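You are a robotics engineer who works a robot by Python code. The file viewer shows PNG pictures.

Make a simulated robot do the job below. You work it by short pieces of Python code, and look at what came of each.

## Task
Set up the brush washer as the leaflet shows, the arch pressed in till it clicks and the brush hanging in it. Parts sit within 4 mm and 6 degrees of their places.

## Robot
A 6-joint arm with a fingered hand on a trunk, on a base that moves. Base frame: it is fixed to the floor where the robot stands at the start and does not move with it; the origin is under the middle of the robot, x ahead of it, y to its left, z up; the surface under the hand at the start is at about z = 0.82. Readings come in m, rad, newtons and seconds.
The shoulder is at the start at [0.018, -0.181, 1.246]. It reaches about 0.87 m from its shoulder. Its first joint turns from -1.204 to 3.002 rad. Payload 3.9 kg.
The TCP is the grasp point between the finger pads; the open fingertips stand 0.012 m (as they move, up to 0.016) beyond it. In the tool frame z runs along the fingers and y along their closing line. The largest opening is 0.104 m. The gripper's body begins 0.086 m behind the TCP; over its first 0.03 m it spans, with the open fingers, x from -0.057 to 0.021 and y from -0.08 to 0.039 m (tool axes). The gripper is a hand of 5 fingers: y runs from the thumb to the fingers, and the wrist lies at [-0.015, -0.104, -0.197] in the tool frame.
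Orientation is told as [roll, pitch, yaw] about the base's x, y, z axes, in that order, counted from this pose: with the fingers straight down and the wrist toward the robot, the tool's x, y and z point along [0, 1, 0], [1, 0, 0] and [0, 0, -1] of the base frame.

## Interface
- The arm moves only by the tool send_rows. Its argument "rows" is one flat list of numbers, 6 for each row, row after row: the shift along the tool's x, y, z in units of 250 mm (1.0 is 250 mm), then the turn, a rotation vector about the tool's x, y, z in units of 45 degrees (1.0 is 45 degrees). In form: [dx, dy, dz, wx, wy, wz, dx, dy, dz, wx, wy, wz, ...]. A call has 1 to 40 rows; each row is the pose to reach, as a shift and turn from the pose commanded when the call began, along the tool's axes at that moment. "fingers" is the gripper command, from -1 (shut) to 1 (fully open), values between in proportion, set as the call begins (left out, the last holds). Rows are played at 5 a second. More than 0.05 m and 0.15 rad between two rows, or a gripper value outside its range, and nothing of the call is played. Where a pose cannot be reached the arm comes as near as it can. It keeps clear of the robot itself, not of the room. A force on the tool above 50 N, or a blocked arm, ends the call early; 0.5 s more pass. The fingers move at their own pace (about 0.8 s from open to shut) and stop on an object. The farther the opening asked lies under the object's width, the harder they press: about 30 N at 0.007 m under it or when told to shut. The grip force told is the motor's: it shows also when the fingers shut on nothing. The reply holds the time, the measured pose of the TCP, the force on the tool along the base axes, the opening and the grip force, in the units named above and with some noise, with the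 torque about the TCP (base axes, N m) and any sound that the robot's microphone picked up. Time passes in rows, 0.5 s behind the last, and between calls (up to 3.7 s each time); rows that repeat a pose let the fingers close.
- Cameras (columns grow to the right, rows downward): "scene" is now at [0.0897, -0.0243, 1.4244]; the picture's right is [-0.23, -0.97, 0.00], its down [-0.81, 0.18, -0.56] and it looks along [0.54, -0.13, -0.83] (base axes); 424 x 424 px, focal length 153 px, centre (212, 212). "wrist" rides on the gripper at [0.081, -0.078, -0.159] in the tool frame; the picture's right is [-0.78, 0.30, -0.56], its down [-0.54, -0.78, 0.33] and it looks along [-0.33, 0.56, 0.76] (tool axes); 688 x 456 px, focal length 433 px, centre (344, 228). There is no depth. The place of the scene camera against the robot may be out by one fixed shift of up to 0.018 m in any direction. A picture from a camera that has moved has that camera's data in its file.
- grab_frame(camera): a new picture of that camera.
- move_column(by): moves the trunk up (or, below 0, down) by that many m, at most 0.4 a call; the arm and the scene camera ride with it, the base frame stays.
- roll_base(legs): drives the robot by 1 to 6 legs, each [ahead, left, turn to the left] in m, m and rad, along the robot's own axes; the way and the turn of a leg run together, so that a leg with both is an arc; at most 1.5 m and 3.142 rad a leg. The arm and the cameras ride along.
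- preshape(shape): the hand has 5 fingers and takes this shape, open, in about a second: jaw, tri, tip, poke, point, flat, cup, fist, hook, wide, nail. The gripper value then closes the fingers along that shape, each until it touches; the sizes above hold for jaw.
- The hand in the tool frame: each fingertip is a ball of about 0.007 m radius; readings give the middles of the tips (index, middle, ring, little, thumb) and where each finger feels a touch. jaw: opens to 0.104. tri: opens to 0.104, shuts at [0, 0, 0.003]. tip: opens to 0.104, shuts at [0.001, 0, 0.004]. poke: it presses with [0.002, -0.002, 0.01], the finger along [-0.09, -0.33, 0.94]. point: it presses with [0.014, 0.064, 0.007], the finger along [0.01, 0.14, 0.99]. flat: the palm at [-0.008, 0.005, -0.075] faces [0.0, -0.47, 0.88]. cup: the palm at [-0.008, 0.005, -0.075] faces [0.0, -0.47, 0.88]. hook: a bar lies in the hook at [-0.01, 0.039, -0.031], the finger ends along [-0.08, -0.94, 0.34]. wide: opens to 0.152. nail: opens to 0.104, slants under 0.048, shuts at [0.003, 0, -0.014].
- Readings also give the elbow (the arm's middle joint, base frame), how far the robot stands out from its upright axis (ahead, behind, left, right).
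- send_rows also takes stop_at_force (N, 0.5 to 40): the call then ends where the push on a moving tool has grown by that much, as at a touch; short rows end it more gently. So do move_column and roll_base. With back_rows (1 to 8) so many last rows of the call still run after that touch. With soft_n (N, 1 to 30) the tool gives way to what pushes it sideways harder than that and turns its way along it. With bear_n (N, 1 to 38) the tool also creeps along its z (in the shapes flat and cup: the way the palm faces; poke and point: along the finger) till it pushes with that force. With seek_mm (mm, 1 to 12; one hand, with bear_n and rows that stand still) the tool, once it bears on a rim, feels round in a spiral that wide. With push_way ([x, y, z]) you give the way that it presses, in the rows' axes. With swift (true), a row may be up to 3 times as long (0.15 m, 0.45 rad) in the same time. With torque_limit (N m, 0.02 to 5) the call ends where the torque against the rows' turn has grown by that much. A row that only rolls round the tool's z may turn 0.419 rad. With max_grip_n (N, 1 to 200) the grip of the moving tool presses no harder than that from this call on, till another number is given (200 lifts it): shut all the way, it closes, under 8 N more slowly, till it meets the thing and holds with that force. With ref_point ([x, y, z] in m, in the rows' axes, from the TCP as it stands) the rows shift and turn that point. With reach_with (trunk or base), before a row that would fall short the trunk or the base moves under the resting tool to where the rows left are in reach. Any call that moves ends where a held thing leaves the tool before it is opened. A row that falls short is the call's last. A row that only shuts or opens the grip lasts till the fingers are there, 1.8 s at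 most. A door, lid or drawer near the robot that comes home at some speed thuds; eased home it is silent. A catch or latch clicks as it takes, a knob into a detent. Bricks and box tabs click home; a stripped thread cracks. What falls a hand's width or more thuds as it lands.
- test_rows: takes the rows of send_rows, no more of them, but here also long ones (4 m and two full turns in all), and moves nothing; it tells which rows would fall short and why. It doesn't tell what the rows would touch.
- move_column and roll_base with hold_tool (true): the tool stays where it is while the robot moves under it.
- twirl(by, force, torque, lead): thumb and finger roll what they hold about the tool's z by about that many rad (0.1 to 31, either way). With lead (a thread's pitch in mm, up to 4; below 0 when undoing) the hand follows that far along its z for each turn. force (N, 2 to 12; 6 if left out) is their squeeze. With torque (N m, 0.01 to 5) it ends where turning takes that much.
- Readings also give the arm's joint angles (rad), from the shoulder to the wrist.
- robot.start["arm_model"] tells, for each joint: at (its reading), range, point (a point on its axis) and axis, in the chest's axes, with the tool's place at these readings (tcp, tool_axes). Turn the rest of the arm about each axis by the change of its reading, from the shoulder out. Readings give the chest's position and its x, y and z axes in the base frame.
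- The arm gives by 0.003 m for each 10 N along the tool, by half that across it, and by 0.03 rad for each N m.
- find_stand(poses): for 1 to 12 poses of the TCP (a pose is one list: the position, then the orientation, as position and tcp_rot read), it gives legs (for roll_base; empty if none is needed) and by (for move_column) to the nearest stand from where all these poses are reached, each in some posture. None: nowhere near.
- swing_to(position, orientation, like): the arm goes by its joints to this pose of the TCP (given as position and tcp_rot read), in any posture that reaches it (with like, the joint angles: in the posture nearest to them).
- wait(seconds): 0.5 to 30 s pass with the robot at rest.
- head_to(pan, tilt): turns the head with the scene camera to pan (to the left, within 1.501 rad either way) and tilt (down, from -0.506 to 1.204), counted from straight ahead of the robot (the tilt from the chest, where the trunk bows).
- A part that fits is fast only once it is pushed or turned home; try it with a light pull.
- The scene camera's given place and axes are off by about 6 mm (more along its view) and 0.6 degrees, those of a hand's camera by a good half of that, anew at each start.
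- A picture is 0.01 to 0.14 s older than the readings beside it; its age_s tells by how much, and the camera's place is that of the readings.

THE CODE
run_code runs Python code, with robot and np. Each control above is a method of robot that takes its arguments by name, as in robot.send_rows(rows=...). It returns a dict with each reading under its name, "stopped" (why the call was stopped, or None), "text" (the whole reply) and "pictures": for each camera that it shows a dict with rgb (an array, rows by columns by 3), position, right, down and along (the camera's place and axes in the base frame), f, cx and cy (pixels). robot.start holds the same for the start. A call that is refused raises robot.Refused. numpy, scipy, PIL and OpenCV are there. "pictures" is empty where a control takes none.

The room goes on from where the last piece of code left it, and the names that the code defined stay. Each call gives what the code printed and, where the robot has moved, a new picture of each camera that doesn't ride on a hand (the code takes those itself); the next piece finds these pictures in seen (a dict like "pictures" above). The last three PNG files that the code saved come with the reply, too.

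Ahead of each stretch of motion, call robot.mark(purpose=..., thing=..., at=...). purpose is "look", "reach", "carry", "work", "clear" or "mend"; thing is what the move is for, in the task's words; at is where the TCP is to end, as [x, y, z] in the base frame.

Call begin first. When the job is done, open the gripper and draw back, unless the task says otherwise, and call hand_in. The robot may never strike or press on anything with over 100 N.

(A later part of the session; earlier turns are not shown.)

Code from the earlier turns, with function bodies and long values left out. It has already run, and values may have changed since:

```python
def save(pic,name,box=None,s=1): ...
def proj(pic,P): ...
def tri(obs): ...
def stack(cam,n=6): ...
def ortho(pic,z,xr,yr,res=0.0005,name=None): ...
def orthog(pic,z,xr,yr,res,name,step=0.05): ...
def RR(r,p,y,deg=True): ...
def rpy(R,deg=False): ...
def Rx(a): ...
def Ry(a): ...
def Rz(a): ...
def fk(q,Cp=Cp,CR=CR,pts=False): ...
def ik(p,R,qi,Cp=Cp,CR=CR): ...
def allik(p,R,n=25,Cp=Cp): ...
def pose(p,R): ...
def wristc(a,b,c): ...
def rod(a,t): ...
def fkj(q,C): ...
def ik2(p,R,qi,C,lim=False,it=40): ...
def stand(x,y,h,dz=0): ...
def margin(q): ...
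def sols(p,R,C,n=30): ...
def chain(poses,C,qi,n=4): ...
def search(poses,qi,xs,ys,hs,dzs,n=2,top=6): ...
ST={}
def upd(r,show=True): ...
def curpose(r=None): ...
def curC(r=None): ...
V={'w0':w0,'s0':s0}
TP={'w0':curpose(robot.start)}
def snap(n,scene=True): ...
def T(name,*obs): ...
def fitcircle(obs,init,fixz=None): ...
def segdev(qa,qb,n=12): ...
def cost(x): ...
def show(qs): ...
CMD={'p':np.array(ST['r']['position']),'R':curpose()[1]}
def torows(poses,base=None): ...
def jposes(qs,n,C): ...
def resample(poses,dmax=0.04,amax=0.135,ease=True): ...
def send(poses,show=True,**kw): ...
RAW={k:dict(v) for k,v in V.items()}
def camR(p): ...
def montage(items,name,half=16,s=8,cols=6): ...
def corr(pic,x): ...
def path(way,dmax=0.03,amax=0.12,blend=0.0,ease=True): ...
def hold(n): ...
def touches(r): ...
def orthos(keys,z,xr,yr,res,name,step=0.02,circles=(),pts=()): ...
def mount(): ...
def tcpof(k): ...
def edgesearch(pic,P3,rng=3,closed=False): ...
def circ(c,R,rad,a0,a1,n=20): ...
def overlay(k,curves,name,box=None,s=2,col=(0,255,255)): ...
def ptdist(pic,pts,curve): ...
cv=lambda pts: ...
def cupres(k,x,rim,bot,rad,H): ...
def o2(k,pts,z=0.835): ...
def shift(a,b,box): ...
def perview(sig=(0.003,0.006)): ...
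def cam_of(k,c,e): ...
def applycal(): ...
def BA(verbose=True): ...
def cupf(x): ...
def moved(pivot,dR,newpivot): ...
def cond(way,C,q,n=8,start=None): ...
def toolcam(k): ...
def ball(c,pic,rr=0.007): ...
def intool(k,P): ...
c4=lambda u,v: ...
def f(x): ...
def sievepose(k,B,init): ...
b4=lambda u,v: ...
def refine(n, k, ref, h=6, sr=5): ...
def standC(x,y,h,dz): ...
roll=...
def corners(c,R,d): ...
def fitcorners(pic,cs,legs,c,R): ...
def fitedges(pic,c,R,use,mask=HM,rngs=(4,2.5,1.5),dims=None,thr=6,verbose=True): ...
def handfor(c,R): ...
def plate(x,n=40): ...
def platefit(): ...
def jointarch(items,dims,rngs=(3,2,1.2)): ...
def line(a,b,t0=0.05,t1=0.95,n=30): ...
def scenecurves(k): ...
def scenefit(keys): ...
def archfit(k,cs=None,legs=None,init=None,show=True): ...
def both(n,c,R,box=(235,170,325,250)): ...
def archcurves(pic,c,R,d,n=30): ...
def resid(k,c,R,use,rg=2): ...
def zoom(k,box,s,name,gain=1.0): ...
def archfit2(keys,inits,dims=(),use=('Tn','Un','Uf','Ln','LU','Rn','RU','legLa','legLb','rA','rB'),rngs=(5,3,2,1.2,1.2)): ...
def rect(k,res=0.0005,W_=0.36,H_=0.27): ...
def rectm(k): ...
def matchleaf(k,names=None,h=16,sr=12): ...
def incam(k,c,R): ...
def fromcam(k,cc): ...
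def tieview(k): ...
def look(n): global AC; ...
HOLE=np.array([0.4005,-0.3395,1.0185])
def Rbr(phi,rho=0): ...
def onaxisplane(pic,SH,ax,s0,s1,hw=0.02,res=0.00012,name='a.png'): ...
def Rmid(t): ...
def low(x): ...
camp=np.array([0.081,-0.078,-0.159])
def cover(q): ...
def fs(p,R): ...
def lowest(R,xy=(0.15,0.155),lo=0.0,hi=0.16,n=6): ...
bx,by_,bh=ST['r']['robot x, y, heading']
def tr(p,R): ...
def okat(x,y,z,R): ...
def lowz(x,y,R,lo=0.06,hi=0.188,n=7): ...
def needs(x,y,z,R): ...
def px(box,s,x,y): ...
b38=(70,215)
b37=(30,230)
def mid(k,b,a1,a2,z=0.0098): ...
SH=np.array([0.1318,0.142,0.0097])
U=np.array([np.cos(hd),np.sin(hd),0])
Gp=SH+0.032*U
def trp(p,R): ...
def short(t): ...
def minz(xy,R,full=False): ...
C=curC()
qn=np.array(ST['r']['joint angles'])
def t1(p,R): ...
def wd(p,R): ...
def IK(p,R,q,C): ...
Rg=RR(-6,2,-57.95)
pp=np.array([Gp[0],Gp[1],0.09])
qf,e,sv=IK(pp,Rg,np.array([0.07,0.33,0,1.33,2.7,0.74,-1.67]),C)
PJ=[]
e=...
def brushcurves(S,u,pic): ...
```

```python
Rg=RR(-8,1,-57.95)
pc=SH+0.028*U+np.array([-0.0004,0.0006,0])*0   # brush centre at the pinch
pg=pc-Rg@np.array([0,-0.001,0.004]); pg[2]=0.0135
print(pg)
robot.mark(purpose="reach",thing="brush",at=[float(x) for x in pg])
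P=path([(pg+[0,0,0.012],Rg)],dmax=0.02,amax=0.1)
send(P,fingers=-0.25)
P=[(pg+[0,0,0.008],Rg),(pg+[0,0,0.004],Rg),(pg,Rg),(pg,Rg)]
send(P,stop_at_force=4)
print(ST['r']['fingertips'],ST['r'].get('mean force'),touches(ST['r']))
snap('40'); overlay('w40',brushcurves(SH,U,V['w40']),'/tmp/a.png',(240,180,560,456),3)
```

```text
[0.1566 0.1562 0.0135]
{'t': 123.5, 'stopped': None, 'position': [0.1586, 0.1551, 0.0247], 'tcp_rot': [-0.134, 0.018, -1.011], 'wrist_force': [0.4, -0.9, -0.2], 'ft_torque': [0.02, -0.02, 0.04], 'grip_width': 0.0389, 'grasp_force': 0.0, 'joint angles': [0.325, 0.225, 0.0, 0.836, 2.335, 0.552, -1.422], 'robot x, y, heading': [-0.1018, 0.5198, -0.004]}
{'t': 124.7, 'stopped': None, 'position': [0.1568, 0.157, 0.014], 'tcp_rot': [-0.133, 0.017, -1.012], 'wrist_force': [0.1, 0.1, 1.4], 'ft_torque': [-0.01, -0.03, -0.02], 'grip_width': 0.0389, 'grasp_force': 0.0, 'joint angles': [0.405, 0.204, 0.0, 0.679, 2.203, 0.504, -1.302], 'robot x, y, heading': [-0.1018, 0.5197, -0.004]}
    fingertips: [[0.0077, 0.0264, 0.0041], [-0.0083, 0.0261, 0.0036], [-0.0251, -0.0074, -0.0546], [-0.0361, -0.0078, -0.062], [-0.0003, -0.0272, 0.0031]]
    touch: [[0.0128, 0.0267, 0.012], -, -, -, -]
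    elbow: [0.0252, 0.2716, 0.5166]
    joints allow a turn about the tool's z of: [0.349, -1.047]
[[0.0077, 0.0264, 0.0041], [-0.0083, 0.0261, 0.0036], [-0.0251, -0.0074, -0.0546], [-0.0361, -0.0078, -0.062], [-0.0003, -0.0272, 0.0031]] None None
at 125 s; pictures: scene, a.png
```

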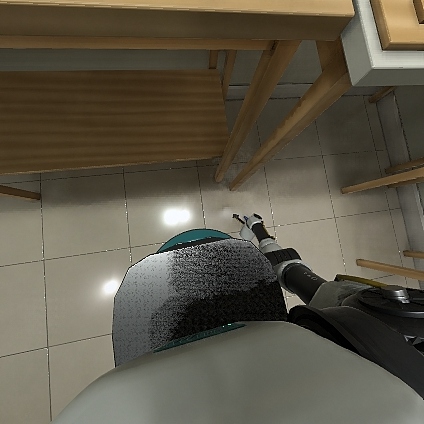

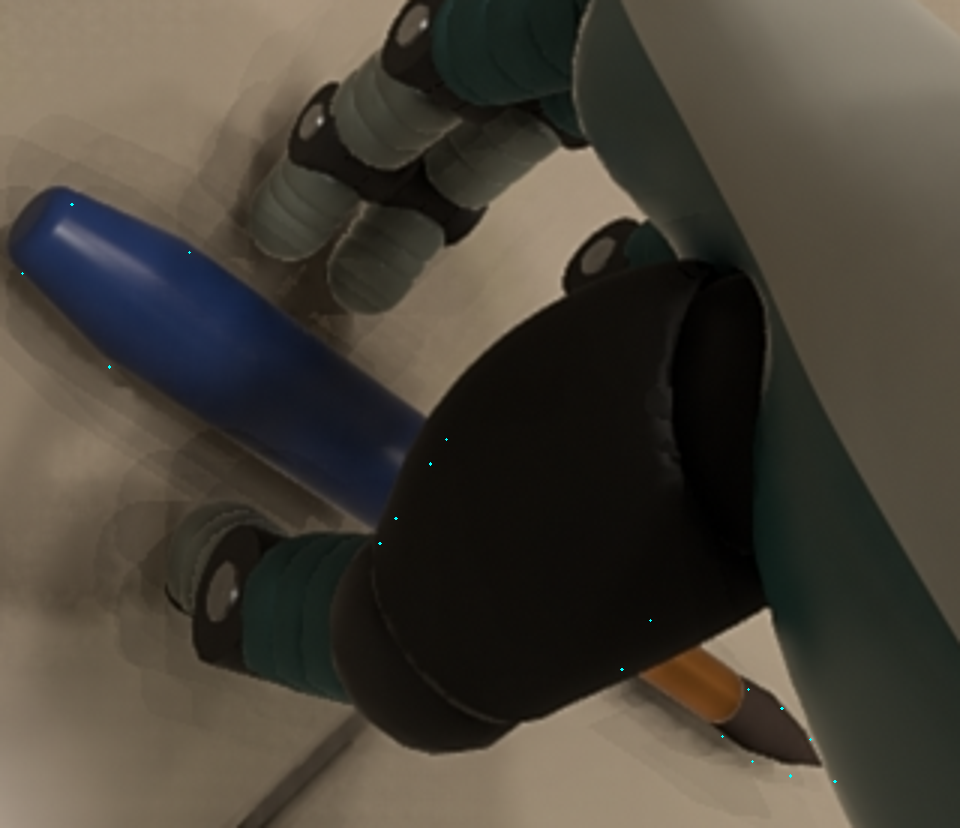

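```python
pg2=pg+[0,0,0.0005]
send([(pg2,Rg)]*4,fingers=-1,max_grip_n=7.5)
r=ST['r']; print(r['text'])
snap('41'); overlay('w41',brushcurves(SH,U,V['w41']),'/tmp/a.png',(240,180,560,456),3)
```

```text
{'t': 126.8, 'stopped': None, 'position': [0.1564, 0.1569, 0.0142], 'tcp_rot': [-0.134, 0.017, -1.013], 'wrist_force': [0.6, -0.2, 1.9], 'ft_torque': [0.02, -0.01, 0.04], 'grip_width': 0.0141, 'grasp_force': 7.2, 'joint angles': [0.403, 0.204, 0.0, 0.681, 2.206, 0.504, -1.304], 'robot x, y, heading': [-0.1018, 0.5198, -0.004]}
t: 126.8
position: [0.1564, 0.1569, 0.0142]
tcp_rot: [-0.134, 0.017, -1.013]
wrist_force: [0.6, -0.2, 1.9]
mean force: [0.12, -0.77, 2.21]
ft_torque: [0.02, -0.01, 0.04]
grip_width: 0.0141
grasp_force: 7.2
shape: tri
fingertips: [[0.0088, 0.012, 0.0045], [-0.0081, 0.0126, 0.0035], [-0.0249, -0.0072, -0.0596], [-0.0366, -0.0063, -0.0657], [0.0002, -0.0181, 0.0025]]
touch: [[0.0106, 0.008, 0.0045], [-0.0074, 0.0073, 0.0036], -, -, [0.0001, -0.0114, 0.0027]]
joint angles: [0.403, 0.204, 0.0, 0.681, 2.206, 0.504, -1.304]
elbow: [0.0252, 0.2716, 0.5166]
joints allow a turn about the tool's z of: [0.349, -0.698]
trunk travel left (down, up): [-0.001, 0.456]
robot x, y, heading: [-0.1018, 0.5198, -0.004]
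stands out: [0.327, 0.287, 0.284, 0.413]
chest position: [0.0052, 0.5176, 0.8607]
chest axes: [[0.859, -0.0026, -0.5119], [0.0045, 1.0, 0.0024], [0.5119, -0.0043, 0.859]]
head pan, tilt: [-0.229, 0.944]
at 127 s; pictures: scene, a.png
```

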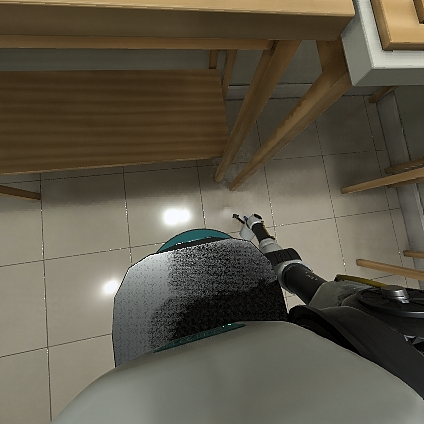

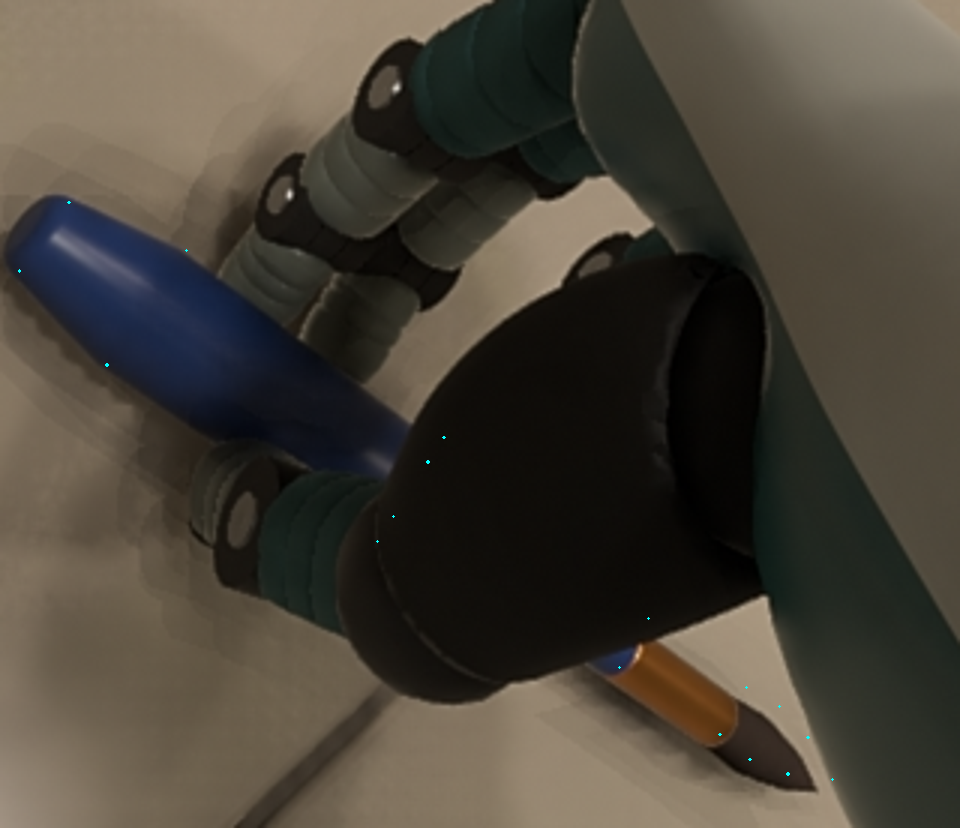

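```python
robot.mark(purpose="carry",thing="brush",at=[float(x) for x in pg+[0,0,0.05]])
P=[(pg2+[0,0,z],Rg) for z in (0.003,0.008,0.016,0.027,0.04,0.05,0.05)]
send(P)
r=ST['r']
snap('42'); save(V['w42'],'/tmp/a.png',(240,180,560,456),3)
```

```text
{'t': 128.7, 'stopped': None, 'position': [0.1565, 0.1541, 0.0634], 'tcp_rot': [-0.134, 0.019, -1.011], 'wrist_force': [-0.4, 0.7, -0.3], 'ft_torque': [0.03, -0.01, 0.0], 'grip_width': 0.0151, 'grasp_force': 7.7, 'joint angles': [0.169, 0.274, 0.0, 1.141, 2.538, 0.675, -1.593], 'robot x, y, heading': [-0.1018, 0.5197, -0.004]}
at 129 s; pictures: scene, a.png
```

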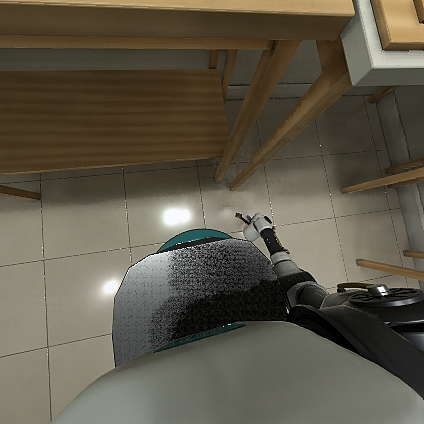

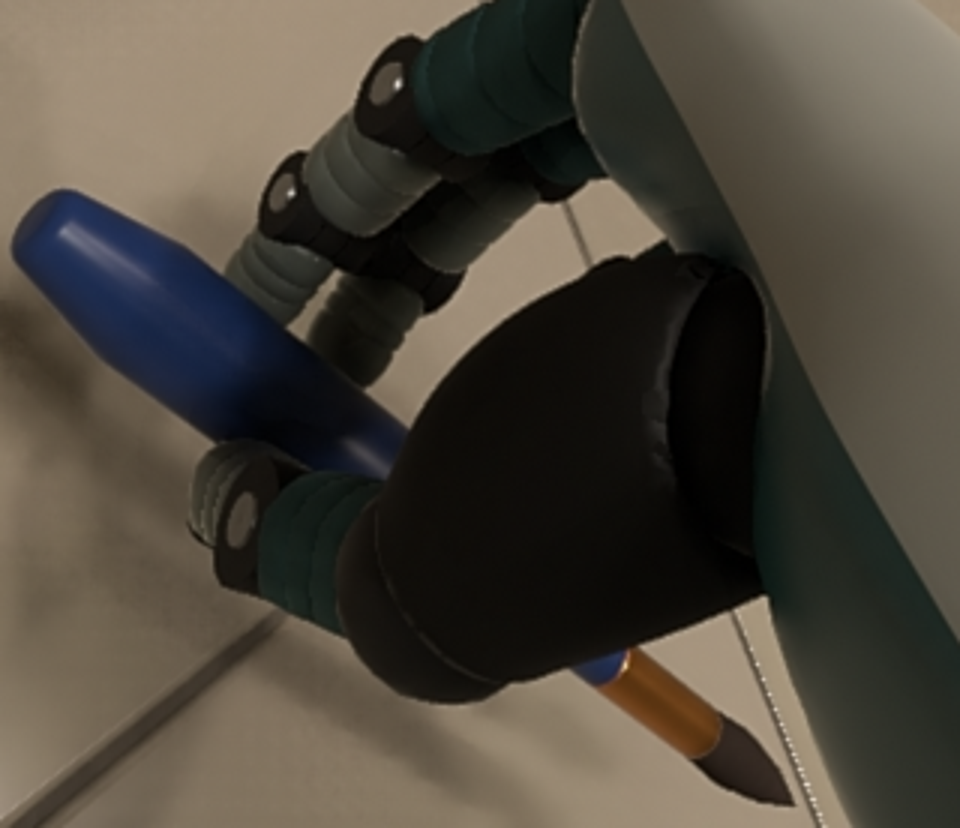

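```python
from scipy.optimize import least_squares
print(ST['r']['text'][:900])
tc=toolcam('w42'); print({k:(np.round(v,4) if k!='rgb' else 0) for k,v in tc.items()})
def pxb(x,y): return np.array([240+x/3,180+y/3])
def fitbrush(tc,obs,ctr=np.array([0,-0.0021,0.0035]),verbose=True):
    def model(x):
        S=x[:3]; u=np.array([1,x[3],x[4]]); u/=np.linalg.norm(u); return S,u
    def res(x):
        S,u=model(x); n=np.cross(u,S-tc['position']); n/=np.linalg.norm(n)
        e=[]
        for (s_,r_,uv,wt) in obs:
            e+=list(wt*(np.array(proj(tc,S+s_*u+r_*n)).ravel()[:2]-uv))
        Pc=S+u*((ctr[0]-S[0])/u[0]); e+=list((Pc-ctr)[1:]/0.0007)
        return np.array(e)
    o=least_squares(res,[-0.028,0,0.007,0,-0.14]); S,u=model(o.x)
    if verbose: print('S',S,'u',u,'tip',S-0.128*u,'res',np.round(o.fun,1))
    return S,u
obs42=[(-0.128,0,pxb(795,806),1),(-0.0917,0,(pxb(722,714)+pxb(693,759))/2,0.7),(-0.0601,0,(pxb(631,648)+pxb(601,686))/2,0.7),
       (0.074,0,(pxb(62,189)+pxb(14,255))/2,0.5),(0.0557,0,(pxb(186,246)+pxb(103,362))/2,0.5)]
St,ut=fitbrush(tc,obs42)
print('rho',np.degrees(np.arctan2(-ut[2],ut[0])),'side',np.degrees(np.arcsin(ut[1])))
```

```text
t: 128.7
position: [0.1565, 0.1541, 0.0634]
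tcp_rot: [-0.134, 0.019, -1.011]
wrist_force: [-0.4, 0.7, -0.3]
ft_torque: [0.03, -0.01, 0.0]
grip_width: 0.0151
grasp_force: 7.7
shape: tri
fingertips: [[0.0088, 0.012, 0.0045], [-0.0086, 0.0117, 0.0046], [-0.0258, -0.0061, -0.0658], [-0.037, -0.0046, -0.0712], [0.0002, -0.0181, 0.0025]]
touch: [[0.0088, 0.007, 0.0033], [-0.0095, 0.0071, 0.0037], -, -, [-0.0001, -0.0116, 0.0032]]
joint angles: [0.169, 0.274, 0.0, 1.141, 2.538, 0.675, -1.593]
elbow: [-0.0527, 0.2472, 0.534]
joints allow a turn about the tool's z of: [1.396, -0.524]
trunk travel left (down, up): [-0.001, 0.456]
robot x, y, heading: [-0.1018, 0.5197, -0.004]
stands out: [0.326, 0.287, 0.284, 0.415]
chest position: [0.0051, 0.5174, 0.8606]
chest axes: [[0.8591, -0.0024, -0.5118], [0.0044, 1.0, 0.0027], [0.5118, -0.0046, 0.8591]]
head pan, tilt: [-0.229, 0.944]
Traceback (most recent call last):
  File "code121", line 3, in <module>
    tc=toolcam('w42'); print({k:(np.round(v,4) if k!='rgb' else 0) for k,v in tc.items()})
  File "code36", line 8, in toolcam
    t,M=mount(); p=dict(RAW[k]); p['position']=t; p['right'],p['down'],p['along']=M.T; return corr(p,CAL['w'])
        ~~~~~^^
  File "code25", line 5, in mount
    t=np.mean([TP[k][1].T@(RAW[k]['position']-TP[k][0]) for k in ks],0)
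                           ~~~^^^
KeyError: 'w34'
at 129 s; pictures: none, as the robot has not moved
```

```python
print(list(TP.keys()))
ks=[k for k in TP if k.startswith('w') and k in RAW and k not in ('w31',)]
tc=toolcam('w42'); print({k:(np.round(v,4) if k!='rgb' else 0) for k,v in tc.items()})
def pxb(x,y): return np.array([240+x/3,180+y/3])
def fitbrush(tc,obs,ctr=np.array([0,-0.0023,0.0034]),verbose=True):
    def model(x):
        S=x[:3]; u=np.array([1,x[3],x[4]]); u/=np.linalg.norm(u); return S,u
    def res(x):
        S,u=model(x); n=np.cross(u,S-tc['position']); n/=np.linalg.norm(n)
        e=[]
        for (s_,r_,uv,wt) in obs:
            e+=list(wt*(np.array(proj(tc,S+s_*u+r_*n)).ravel()[:2]-uv))
        Pc=S+u*((ctr[0]-S[0])/u[0]); e+=list((Pc-ctr)[1:]/0.0007)
        return np.array(e)
    o=least_squares(res,[-0.028,0,0.007,0,-0.14]); S,u=model(o.x)
    if verbose: print('S',S,'u',u,'tip',S-0.128*u,'res',np.round(o.fun,1))
    return S,u
obs42=[(-0.128,0,pxb(795,806),1),(-0.0917,0,(pxb(722,714)+pxb(693,759))/2,0.7),(-0.0601,0,(pxb(631,648)+pxb(601,686))/2,0.7),
       (0.074,0,(pxb(62,189)+pxb(14,255))/2,0.5),(0.0557,0,(pxb(186,246)+pxb(103,362))/2,0.5)]
St,ut=fitbrush(tc,obs42)
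print('rho',np.degrees(np.arctan2(-ut[2],ut[0])),'side',np.degrees(np.arcsin(ut[1])))
```

```text
['w0', 'w1', 'w2', 'w3a', 'w3', 'w4', 'w5', 'w6', 'w6b', 'w7', 'w8', 'w9', 'w10', 'w11', 'w12', 'w13', 'w14', 'w15', 'w16', 'w17', 'w18', 'w19', 'w20', 'w21', 'w22', 'w23', 'w24', 'w25', 'w26', 'w27', 'w28', 'w29', 'w30', 'w31', 'w32', 'w33', 'w34', 'w35', 'w36', 'w37', 'w38', 'w39', 'w40', 'w41', 'w42']
Traceback (most recent call last):
  File "code122", line 3, in <module>
    tc=toolcam('w42'); print({k:(np.round(v,4) if k!='rgb' else 0) for k,v in tc.items()})
  File "code36", line 8, in toolcam
    t,M=mount(); p=dict(RAW[k]); p['position']=t; p['right'],p['down'],p['along']=M.T; return corr(p,CAL['w'])
        ~~~~~^^
  File "code25", line 5, in mount
    t=np.mean([TP[k][1].T@(RAW[k]['position']-TP[k][0]) for k in ks],0)
                           ~~~^^^
KeyError: 'w34'
at 129 s; pictures: none, as the robot has not moved
```

```python
applycal()
tc=toolcam('w42'); print({k:(np.round(v,4) if k!='rgb' else 0) for k,v in tc.items()})
def pxb(x,y): return np.array([240+x/3,180+y/3])
def fitbrush(tc,obs,ctr=np.array([0,-0.0023,0.0034]),verbose=True):
    def model(x):
        S=x[:3]; u=np.array([1,x[3],x[4]]); u/=np.linalg.norm(u); return S,u
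    def res(x):
        S,u=model(x); n=np.cross(u,S-tc['position']); n/=np.linalg.norm(n)
        e=[]
        for (s_,r_,uv,wt) in obs:
            e+=list(wt*(np.array(proj(tc,S+s_*u+r_*n)).ravel()[:2]-uv))
        Pc=S+u*((ctr[0]-S[0])/u[0]); e+=list((Pc-ctr)[1:]/0.0007)
        return np.array(e)
    o=least_squares(res,[-0.028,0,0.007,0,-0.14]); S,u=model(o.x)
    if verbose: print('S',S,'u',u,'tip',S-0.128*u,'res',np.round(o.fun,1))
    return S,u
# brush's lengths again, with the calibrated camera
L={}
for k,b,LL in (('w38',b38,{'end':((62,140),(120,78)),'tap':((175,245),(258,127)),'sh':((514,445),(589,338)),'fer':((836,600),(869,548)),'fe2':((976,688),(1007,636))}),
              ('w37',b37,{'end':((95,157),(140,108)),'tap':((187,235),(252,145)),'sh':((457,383),(516,300)),'fer':((733,505),(758,465)),'fe2':((853,573),(877,533)),'tip':((993,624),(993,624))})):
    s0=mid(k,b,*LL['sh'])[0]
    print(k,s0,{n:round(float((mid(k,b,*a)[0]-s0)@U),4) for n,a in LL.items()})
obs42=[(-0.128,0,pxb(795,806),1),(-0.0917,0,(pxb(722,714)+pxb(693,759))/2,0.7),(-0.0601,0,(pxb(631,648)+pxb(601,686))/2,0.7),
       (0.074,0,(pxb(62,189)+pxb(14,255))/2,0.5),(0.0557,0,(pxb(186,246)+pxb(103,362))/2,0.5)]
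St,ut=fitbrush(tc,obs42)
print('rho',np.degrees(np.arctan2(-ut[2],ut[0])),'side',np.degrees(np.arcsin(ut[1])))
```

```text
{'position': array([ 0.0826, -0.0791, -0.1593]), 'right': array([-0.7723,  0.2971, -0.5615]), 'down': array([-0.5382, -0.7757,  0.3297]), 'along': array([-0.3376,  0.5568,  0.759 ]), 'f': np.float64(433.1), 'cx': np.float64(344.0), 'cy': np.float64(228.0), 'age_s': np.float64(0.108), 'rgb': 0}
w38 [0.1314 0.1421 0.0098] {'end': 0.0745, 'tap': 0.056, 'sh': 0.0, 'fer': -0.0603, 'fe2': -0.0925}
w37 [0.1323 0.1418 0.0098] {'end': 0.0741, 'tap': 0.055, 'sh': 0.0, 'fer': -0.0612, 'fe2': -0.0928, 'tip': -0.1292}
S [-0.0273 -0.0038  0.0079] u [ 0.9864  0.032  -0.1613] tip [-0.1536 -0.0079  0.0285] res [ 1.2  0.7 -1.  -0.5 -1.5 -1.2  1.3  0.6 -0.1 -0.4 -0.9 -0. ]
rho 9.286556032631946 side 1.8360670384754394
at 129 s; pictures: none, as the robot has not moved
```

```python
def Rhang(phi,u=None):
    u=ut if u is None else u
    zt=np.array([0,0,1.0])-u*u[2]; zt/=np.linalg.norm(zt); yt=np.cross(zt,u)
    A=np.stack([u,yt,zt],1)
    a=np.radians(phi); zw=np.array([np.cos(a),np.sin(a),0]); xw=np.array([0,0,1.0])
    B=np.stack([xw,np.cross(zw,xw),zw],1)
    return B@A.T
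print(HOLE, standC(-0.2,0,0,0.1))
res_=[]
for dz in (0.053,0.1):
 for phi in (-20,-9,3):
  R=Rhang(phi); pe=np.array(HOLE)-R@St
  for x in (-0.3,-0.25,-0.2,-0.15,-0.1):
   for y in (-0.1,-0.05,0.0,0.05,0.1):
    Cs=standC(x,y,0,dz); q=np.array([0.4,0.3,0,1.5,1.6,0.6,0.0]); svs=[];qs=[];okk=True
    for h in (0,0.05,0.1,0.16):
        q,e,sv=IK(pe+[0,0,h],R,q,Cs); svs.append(sv); qs.append(q.copy())
        if e>0.001: okk=False
    qs=np.array(qs)
    if okk and qs[:,1].min()>0.1 and abs(qs[:,4]).max()<2.7 and qs[:,3].max()<2.35:
        res_.append((min(svs),dz,phi,x,y,qs[0],qs[-1]))
res_.sort(key=lambda a:-a[0])
for a in res_[:25]: print(round(a[0],3),a[1:5],np.round(a[5],2),np.round(a[6],2))
```

```text
[ 0.4005 -0.3395  1.0185] (array([-0.226, -0.006,  1.345]), array([[1., 0., 0.],
       [0., 1., 0.],
       [0., 0., 1.]]))
0.083 (0.053, -20, -0.2, 0.1) [ 0.3   0.36  0.    1.71  2.29  1.16 -0.65] [ 0.51  0.49  0.    1.92  2.53  1.42 -0.97]
0.081 (0.053, -9, -0.2, 0.05) [ 0.22  0.37  0.    1.82  2.41  1.04 -0.73] [ 0.45  0.51  0.    2.02  2.69  1.36 -1.01]
0.081 (0.053, -20, -0.2, 0.05) [ 0.29  0.22  0.    1.76  2.17  1.17 -0.7 ] [ 0.51  0.31  0.    1.98  2.38  1.42 -1.06]
0.078 (0.053, -9, -0.2, 0.0) [ 0.21  0.2   0.    1.86  2.28  1.04 -0.8 ] [ 0.45  0.31  0.    2.07  2.53  1.36 -1.12]
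0.077 (0.053, -20, -0.25, 0.1) [ 0.46  0.3   0.    1.49  2.22  1.07 -0.63] [ 0.63  0.39  0.    1.71  2.45  1.3  -0.97]
0.077 (0.1, -20, -0.2, 0.1) [ 0.29  0.32  0.    1.59  2.19  1.07 -0.53] [ 0.43  0.46  0.    1.87  2.47  1.34 -0.88]
0.077 (0.053, -9, -0.25, 0.05) [ 0.37  0.3   0.    1.62  2.35  0.96 -0.73] [ 0.57  0.41  0.    1.82  2.61  1.24 -1.05]
0.076 (0.1, -20, -0.15, 0.1) [ 0.13  0.38  0.    1.78  2.25  1.15 -0.53] [ 0.3   0.58  0.    2.05  2.55  1.46 -0.84]
0.076 (0.053, -20, -0.25, 0.05) [ 0.45  0.17  0.    1.54  2.11  1.1  -0.66] [ 0.63  0.24  0.    1.77  2.31  1.32 -1.03]
0.076 (0.1, -20, -0.2, 0.05) [ 0.28  0.18  0.    1.63  2.08  1.09 -0.57] [ 0.43  0.28  0.    1.92  2.32  1.34 -0.96]
0.075 (0.1, -20, -0.15, 0.05) [ 0.13  0.22  0.    1.83  2.12  1.15 -0.6 ] [ 0.31  0.36  0.    2.12  2.38  1.45 -0.96]
0.074 (0.053, -9, -0.25, 0.0) [ 0.36  0.16  0.    1.66  2.24  0.98 -0.77] [ 0.56  0.24  0.    1.87  2.47  1.25 -1.11]
0.074 (0.1, -9, -0.2, 0.05) [ 0.2   0.31  0.    1.71  2.3   0.95 -0.62] [ 0.37  0.47  0.    1.97  2.62  1.26 -0.94]
0.073 (0.1, -9, -0.15, 0.05) [ 0.04  0.38  0.    1.88  2.34  1.02 -0.6 ] [ 0.24  0.6   0.    2.15  2.68  1.38 -0.86]
0.073 (0.053, 3, -0.25, -0.05) [ 0.29  0.17  0.    1.74  2.42  0.83 -0.9 ] [ 0.52  0.25  0.    1.94  2.67  1.17 -1.2 ]
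0.072 (0.1, -9, -0.2, 0.0) [ 0.19  0.17  0.    1.75  2.18  0.95 -0.67] [ 0.37  0.28  0.    2.02  2.47  1.26 -1.04]
0.071 (0.1, -9, -0.15, 0.0) [ 0.04  0.2   0.    1.93  2.21  1.   -0.68] [ 0.25  0.36  0.    2.21  2.51  1.36 -1.02]
0.071 (0.053, -20, -0.15, 0.1) [ 0.15  0.45  0.    1.9   2.35  1.25 -0.63] [ 0.39  0.63  0.    2.1   2.63  1.55 -0.91]
0.07 (0.1, 3, -0.15, -0.05) [-0.02  0.21  0.    1.98  2.35  0.84 -0.78] [ 0.2   0.38  0.    2.26  2.69  1.25 -1.07]
0.07 (0.053, -20, -0.15, 0.05) [ 0.15  0.27  0.    1.95  2.21  1.23 -0.72] [ 0.4   0.4   0.    2.17  2.44  1.54 -1.06]
0.069 (0.1, -20, -0.25, 0.05) [ 0.44  0.15  0.    1.4   2.01  1.04 -0.51] [ 0.56  0.22  0.    1.71  2.26  1.25 -0.93]
0.069 (0.1, -20, -0.25, 0.1) [ 0.45  0.26  0.    1.35  2.11  1.   -0.49] [ 0.57  0.37  0.    1.66  2.39  1.23 -0.88]
0.068 (0.053, -9, -0.3, 0.05) [ 0.53  0.25  0.    1.38  2.27  0.87 -0.69] [ 0.69  0.32  0.    1.6   2.54  1.12 -1.04]
0.068 (0.1, -9, -0.25, 0.05) [ 0.36  0.26  0.    1.5   2.23  0.87 -0.6 ] [ 0.5   0.38  0.    1.78  2.55  1.15 -0.96]
0.068 (0.1, 3, -0.2, -0.05) [ 0.13  0.17  0.    1.82  2.34  0.79 -0.79] [ 0.32  0.29  0.    2.08  2.65  1.16 -1.11]
at 129 s; pictures: none, as the robot has not moved
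```

```python
C=curC(); qn=np.array(ST['r']['joint angles'])
Cup=standC(bx,by_,bh,0.053)
for phi,pcw in ((-25,[0.22,0.09,0.48]),(-25,[0.22,0.07,0.42]),(-35,[0.21,0.05,0.42])):
    Rc=Rhang(phi); pcw=np.array(pcw)
    qc,e,sv=IK(pcw,Rc,np.array([-0.2,0.3,0,1.9,2.2,1.2,-0.8]),C)
    q2,e2,sv2=IK(pcw+[0,0,0.4],Rc,qc,Cup)
    print(phi,pcw,np.round(qc,2),round(e,4),round(sv,3),'| up',np.round(q2,2),round(e2,4),round(sv2,3))
```

```text
-25 [0.22 0.09 0.48] [-0.4   0.54  0.    2.34  1.97  1.44  0.09] 0.0 0.064 | up [-0.49  0.32  0.    2.    1.94  1.21 -0.08] 0.0001 0.076
-25 [0.22 0.07 0.42] [-0.31  0.45  0.    2.1   1.9   1.3   0.21] 0.0 0.076 | up [-0.41  0.28  0.    1.74  1.84  1.12  0.1 ] 0.0001 0.072
-35 [0.21 0.05 0.42] [-0.24  0.46  0.    2.09  1.99  1.46  0.17] 0.0 0.079 | up [-0.35  0.28  0.    1.7   1.89  1.28  0.08] 0.0 0.079
at 129 s; pictures: none, as the robot has not moved
```

```python
Rc=Rhang(-25); pcw=np.array([0.22,0.07,0.45])
qc,e,sv=IK(pcw,Rc,np.array([-0.3,0.5,0,2.2,1.9,1.35,0.1]),C)
tipt=St-0.129*ut
def smooth(n): 
    t=np.linspace(0,1,n+1)[1:]; return 0.5*t+0.5*(3*t**2-2*t**3)
p0,R0=CMD['p'].copy(),CMD['R'].copy()
from scipy.spatial.transform import Rotation as Rot, Slerp
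sl=Slerp([0,1],Rot.from_matrix([R0,Rc]))
P=[];q=qn.copy()
for t in smooth(18):
    f=t**1.25
    p=p0+(pcw-p0)*np.array([f,f,t])+np.array([0,-0.025,0])*np.sin(np.pi*t)
    R=sl(f).as_matrix(); P.append((p,R))
    q,e,sv=IK(p,R,q,C); tip=p+R@tipt
    print(np.round(p,3),'tip',np.round(tip,3),round(np.linalg.norm(tip[:2]-[bx,by_]),3),np.round(q,2),round(sv,3))
print(robot.test_rows(rows=torows(P))['text'])
```

```text
[0.157 0.153 0.076] tip [0.019 0.078 0.067] 0.459 [ 0.13  0.29  0.    1.21  2.56  0.69 -1.59] 0.066
[0.159 0.147 0.092] tip [0.02  0.075 0.077] 0.461 [ 0.08  0.32  0.    1.29  2.59  0.72 -1.56] 0.069
[0.161 0.141 0.11 ] tip [0.021 0.072 0.088] 0.464 [ 0.03  0.35  0.    1.38  2.6   0.74 -1.5 ] 0.071
[0.164 0.134 0.131] tip [0.024 0.069 0.099] 0.468 [-0.03  0.39  0.    1.48  2.6   0.75 -1.41] 0.073
[0.167 0.126 0.154] tip [0.028 0.067 0.11 ] 0.471 [-0.09  0.43  0.    1.57  2.59  0.78 -1.3 ] 0.074
[0.17  0.117 0.178] tip [0.033 0.065 0.122] 0.475 [-0.15  0.47  0.    1.65  2.56  0.8  -1.16] 0.075
[0.174 0.109 0.204] tip [0.041 0.063 0.134] 0.478 [-0.2   0.51  0.    1.74  2.51  0.83 -1.  ] 0.075
[0.179 0.102 0.23 ] tip [0.052 0.063 0.146] 0.482 [-0.26  0.54  0.    1.81  2.45  0.87 -0.83] 0.075
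[0.183 0.095 0.257] tip [0.065 0.063 0.158] 0.486 [-0.3   0.57  0.    1.88  2.38  0.92 -0.67] 0.075
[0.188 0.089 0.284] tip [0.08  0.064 0.172] 0.49 [-0.34  0.59  0.    1.94  2.31  0.97 -0.51] 0.075
[0.193 0.084 0.31 ] tip [0.098 0.066 0.186] 0.496 [-0.37  0.6   0.    1.99  2.24  1.03 -0.37] 0.074
[0.197 0.081 0.336] tip [0.117 0.068 0.201] 0.502 [-0.39  0.6   0.    2.04  2.18  1.1  -0.24] 0.074
[0.202 0.078 0.36 ] tip [0.138 0.07  0.217] 0.51 [-0.4   0.6   0.    2.08  2.13  1.16 -0.13] 0.073
[0.207 0.075 0.383] tip [0.158 0.071 0.233] 0.519 [-0.4   0.59  0.    2.12  2.08  1.22 -0.04] 0.072
[0.211 0.074 0.404] tip [0.178 0.072 0.25 ] 0.528 [-0.4   0.58  0.    2.15  2.05  1.27  0.03] 0.072
[0.214 0.072 0.422] tip [0.196 0.072 0.266] 0.538 [-0.39  0.56  0.    2.18  2.02  1.32  0.09] 0.071
[0.217 0.071 0.438] tip [0.212 0.072 0.28 ] 0.547 [-0.37  0.55  0.    2.2   1.99  1.36  0.14] 0.071
[0.22 0.07 0.45] tip [0.224 0.071 0.293] 0.554 [-0.36  0.54  0.    2.21  1.97  1.39  0.17] 0.071
every row is in reach
fingertips at the last pose, as now bent (base frame): [[0.22, 0.057, 0.459], [0.217, 0.058, 0.441], [0.159, 0.103, 0.436], [0.153, 0.106, 0.425], [0.23, 0.085, 0.449]]
at 129 s; pictures: scene
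```

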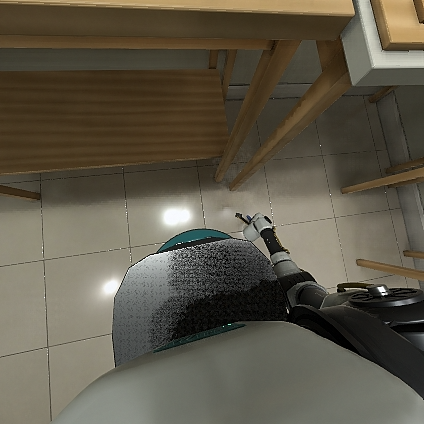

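```python
robot.mark(purpose="carry",thing="brush",at=[float(x) for x in pcw])
send(P)
print(ST['r']['text'].split('fingertips')[1][:330])
snap('43'); save(V['w43'],'/tmp/a.png',(240,180,560,456),3)
```

```text
{'t': 132.8, 'stopped': None, 'position': [0.2193, 0.0689, 0.4501], 'tcp_rot': [1.41, -0.03, -2.003], 'wrist_force': [-0.2, 0.0, -0.4], 'ft_torque': [-0.03, -0.02, -0.02], 'grip_width': 0.0151, 'grasp_force': 7.5, 'joint angles': [-0.361, 0.534, 0.0, 2.224, 1.969, 1.388, 0.164], 'robot x, y, heading': [-0.1018, 0.5197, -0.004]}
: [[0.0088, 0.012, 0.0045], [-0.0086, 0.0117, 0.0046], [-0.0258, -0.0061, -0.0658], [-0.037, -0.0046, -0.0712], [0.0002, -0.0181, 0.0025]]
touch: [[0.0094, 0.0066, 0.004], [-0.0085, 0.0077, 0.0039], -, -, [0.0002, -0.012, 0.0026]]
joint angles: [-0.361, 0.534, 0.0, 2.224, 1.969, 1.388, 0.164]
elbow: [-0.1675, 0.1722, 0.6404]
joi
at 133 s; pictures: scene, a.png
```

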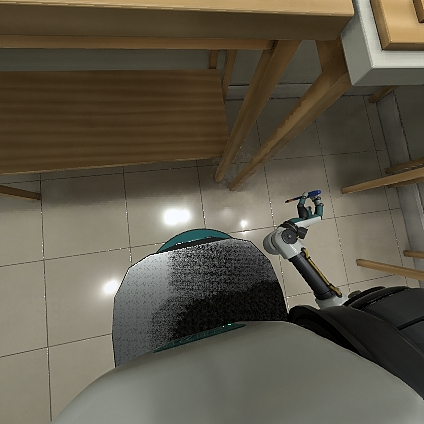

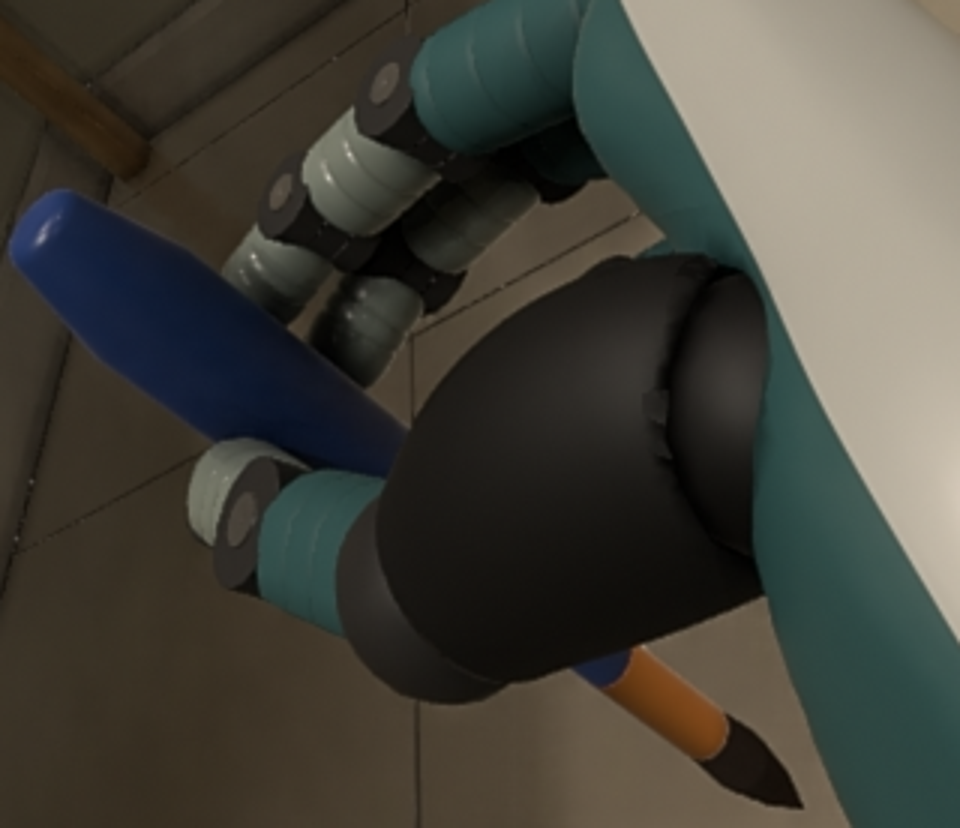

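```python
robot.mark(purpose="carry",thing="brush",at=[0.22,0.07,0.85])
r=robot.move_column(by=0.4); upd(r)
print(r['text'].split('fingertips')[1][:700])
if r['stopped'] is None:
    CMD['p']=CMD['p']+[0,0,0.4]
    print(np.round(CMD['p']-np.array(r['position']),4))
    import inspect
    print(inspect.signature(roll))
```

```text
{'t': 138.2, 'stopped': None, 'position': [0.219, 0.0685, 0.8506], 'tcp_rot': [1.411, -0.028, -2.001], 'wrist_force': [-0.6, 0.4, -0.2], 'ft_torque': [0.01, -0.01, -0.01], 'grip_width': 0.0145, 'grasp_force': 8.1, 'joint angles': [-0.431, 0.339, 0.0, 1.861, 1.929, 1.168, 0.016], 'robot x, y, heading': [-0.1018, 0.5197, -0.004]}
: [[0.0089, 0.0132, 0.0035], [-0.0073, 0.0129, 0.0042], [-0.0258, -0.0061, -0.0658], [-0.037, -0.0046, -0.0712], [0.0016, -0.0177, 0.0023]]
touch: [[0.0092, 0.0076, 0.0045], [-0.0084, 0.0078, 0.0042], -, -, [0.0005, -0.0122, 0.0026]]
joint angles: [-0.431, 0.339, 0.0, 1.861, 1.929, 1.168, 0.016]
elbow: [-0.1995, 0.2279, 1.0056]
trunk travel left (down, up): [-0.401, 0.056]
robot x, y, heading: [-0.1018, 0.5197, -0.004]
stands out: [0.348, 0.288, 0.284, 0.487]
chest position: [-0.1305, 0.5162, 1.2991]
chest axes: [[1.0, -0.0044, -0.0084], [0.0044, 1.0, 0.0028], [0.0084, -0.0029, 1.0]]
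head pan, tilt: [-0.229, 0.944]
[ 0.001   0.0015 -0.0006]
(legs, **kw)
at 138 s; pictures: scene
```

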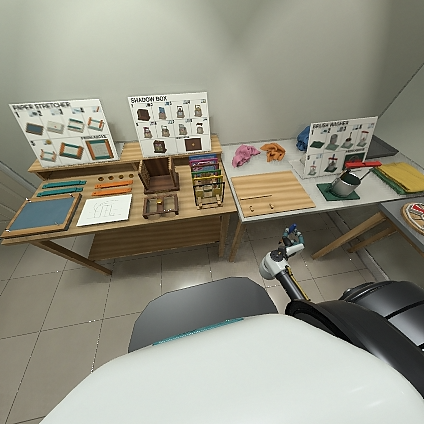

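```python
snap('44')
tx,ty=-0.19,0.04
d=Rz(0).copy()[:2,:2] if False else np.array([[np.cos(bh),np.sin(bh)],[-np.sin(bh),np.cos(bh)]])@np.array([tx-bx,ty-by_])
robot.mark(purpose="carry",thing="brush",at=[float(CMD['p'][0]+tx-bx),float(CMD['p'][1]+ty-by_),0.85])
r=roll([[float(d[0]),float(d[1]),0.0]])
print(ST['r']['text'].split('fingertips')[1][:700]); print(CMD)
snap('45',True); applycal()
save(V['w44'],'/tmp/a.png',(240,180,560,456),3); save(V['w45'],'/tmp/b.png',None,1.5); save(V['s45'],'/tmp/c.png',None,2)
```

```text
{'t': 142.1, 'stopped': None, 'position': [0.1345, -0.4091, 0.8506], 'tcp_rot': [1.411, -0.027, -1.999], 'wrist_force': [-1.1, 0.2, 0.2], 'ft_torque': [-0.01, -0.02, 0.01], 'grip_width': 0.0145, 'grasp_force': 8.1, 'joint angles': [-0.433, 0.337, 0.0, 1.866, 1.925, 1.168, 0.012], 'robot x, y, heading': [-0.19, 0.0416, -0.006]}
: [[0.0089, 0.0132, 0.0035], [-0.0073, 0.0129, 0.0042], [-0.0258, -0.0061, -0.0658], [-0.037, -0.0046, -0.0712], [0.0016, -0.0177, 0.0023]]
touch: [[0.0088, 0.0084, 0.0042], [-0.0079, 0.0069, 0.0037], -, -, [0.0011, -0.0117, 0.0029]]
joint angles: [-0.433, 0.337, 0.0, 1.866, 1.925, 1.168, 0.012]
elbow: [-0.2849, -0.2507, 1.0046]
trunk travel left (down, up): [-0.402, 0.056]
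robot x, y, heading: [-0.19, 0.0416, -0.006]
stands out: [0.347, 0.296, 0.284, 0.486]
chest position: [-0.2204, 0.0363, 1.2991]
chest axes: [[1.0, -0.0003, -0.008], [0.0003, 1.0, 0.0041], [0.008, -0.0041, 1.0]]
head pan, tilt: [-0.229, 0.944]
{'p': array([ 0.1309, -0.4087,  0.85  ]), 'R': array([[ 0.1597, -0.4195,  0.8936],
       [-0.039 , -0.9072, -0.4189],
       [ 0.9864,  0.032 , -0.1613]])}
at 142 s; pictures: scene, a.png, b.png, c.png
```

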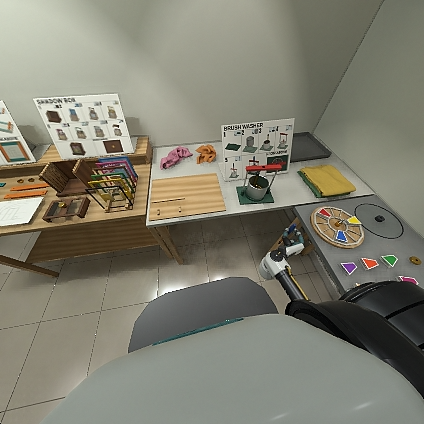

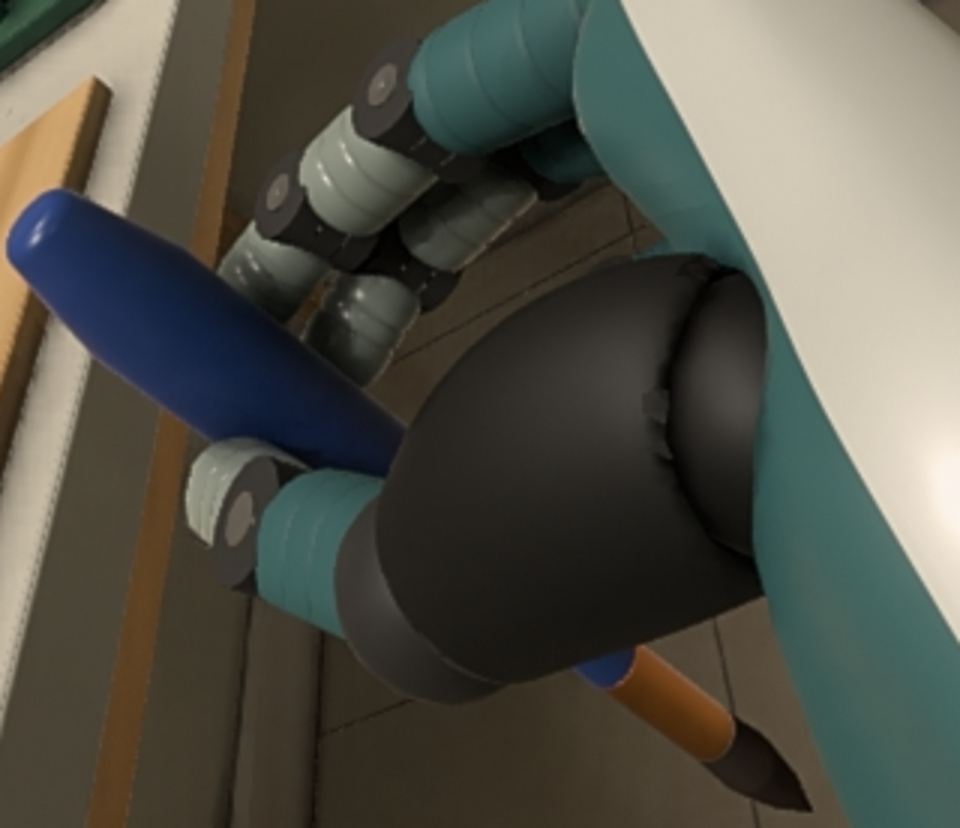

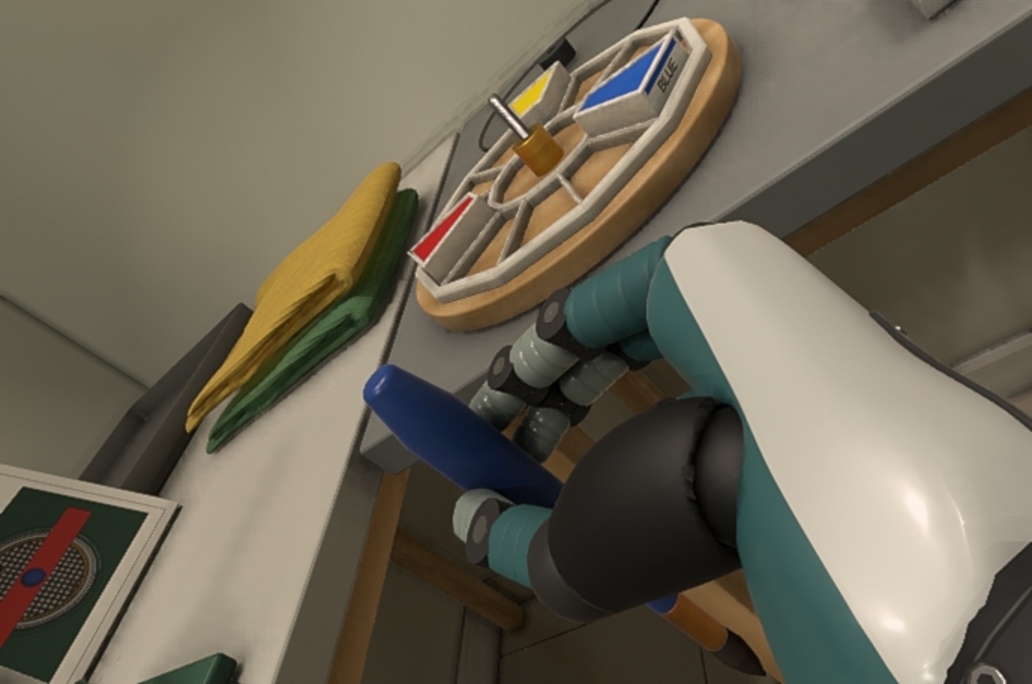

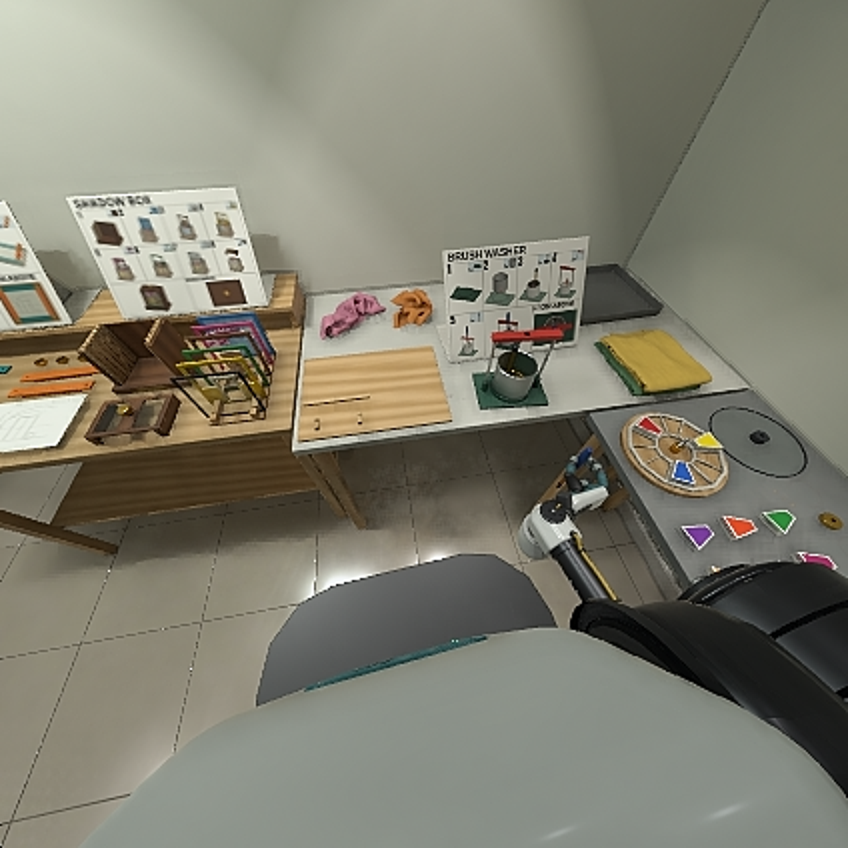

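```python
save(V['w45'],'/tmp/a.png',(400,370,540,456),7)
save(V['w45'],'/tmp/b.png',(235,230,375,340),7)
print(robot.test_rows(rows=[0,0,0,0,0,0])['text'])
print([np.round(CMD['p']+CMD['R']@np.array(f),4) for f in ST['r']['fingertips']])
R=Rhang(-12); pe=np.array(HOLE)-R@tipt
for off in ([0,0,0.004],[0,0,0.012],[-0.03,0,0.015],[-0.05,0,0.015],[-0.05,0.015,0.015],[-0.07,0.0,0.012],[-0.07,0.01,0.0],[-0.08,-0.01,0.0],[-0.1,-0.01,-0.01]):
    print(off,np.round(proj(tc,R.T@(np.array(HOLE)-(pe+off))),0))
```

```text
every row is in reach
fingertips at the last pose, as now bent (base frame): [[0.135, -0.421, 0.859], [0.133, -0.42, 0.842], [0.074, -0.374, 0.836], [0.068, -0.372, 0.824], [0.146, -0.392, 0.85]]
[array([ 0.1299, -0.4225,  0.8586]), array([ 0.1281, -0.4219,  0.8425]), array([ 0.0705, -0.3746,  0.835 ]), array([ 0.0633, -0.3733,  0.8248]), array([ 0.1406, -0.3937,  0.8506])]
[0, 0, 0.004] [510. 453.]
[0, 0, 0.012] [517. 457.]
[-0.03, 0, 0.015] [476. 463.]
[-0.05, 0, 0.015] [449. 466.]
[-0.05, 0.015, 0.015] [449. 443.]
[-0.07, 0.0, 0.012] [423. 466.]
[-0.07, 0.01, 0.0] [413. 445.]
[-0.08, -0.01, 0.0] [400. 476.]
[-0.1, -0.01, -0.01] [369. 473.]
at 142 s; pictures: scene, a.png, b.png
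```

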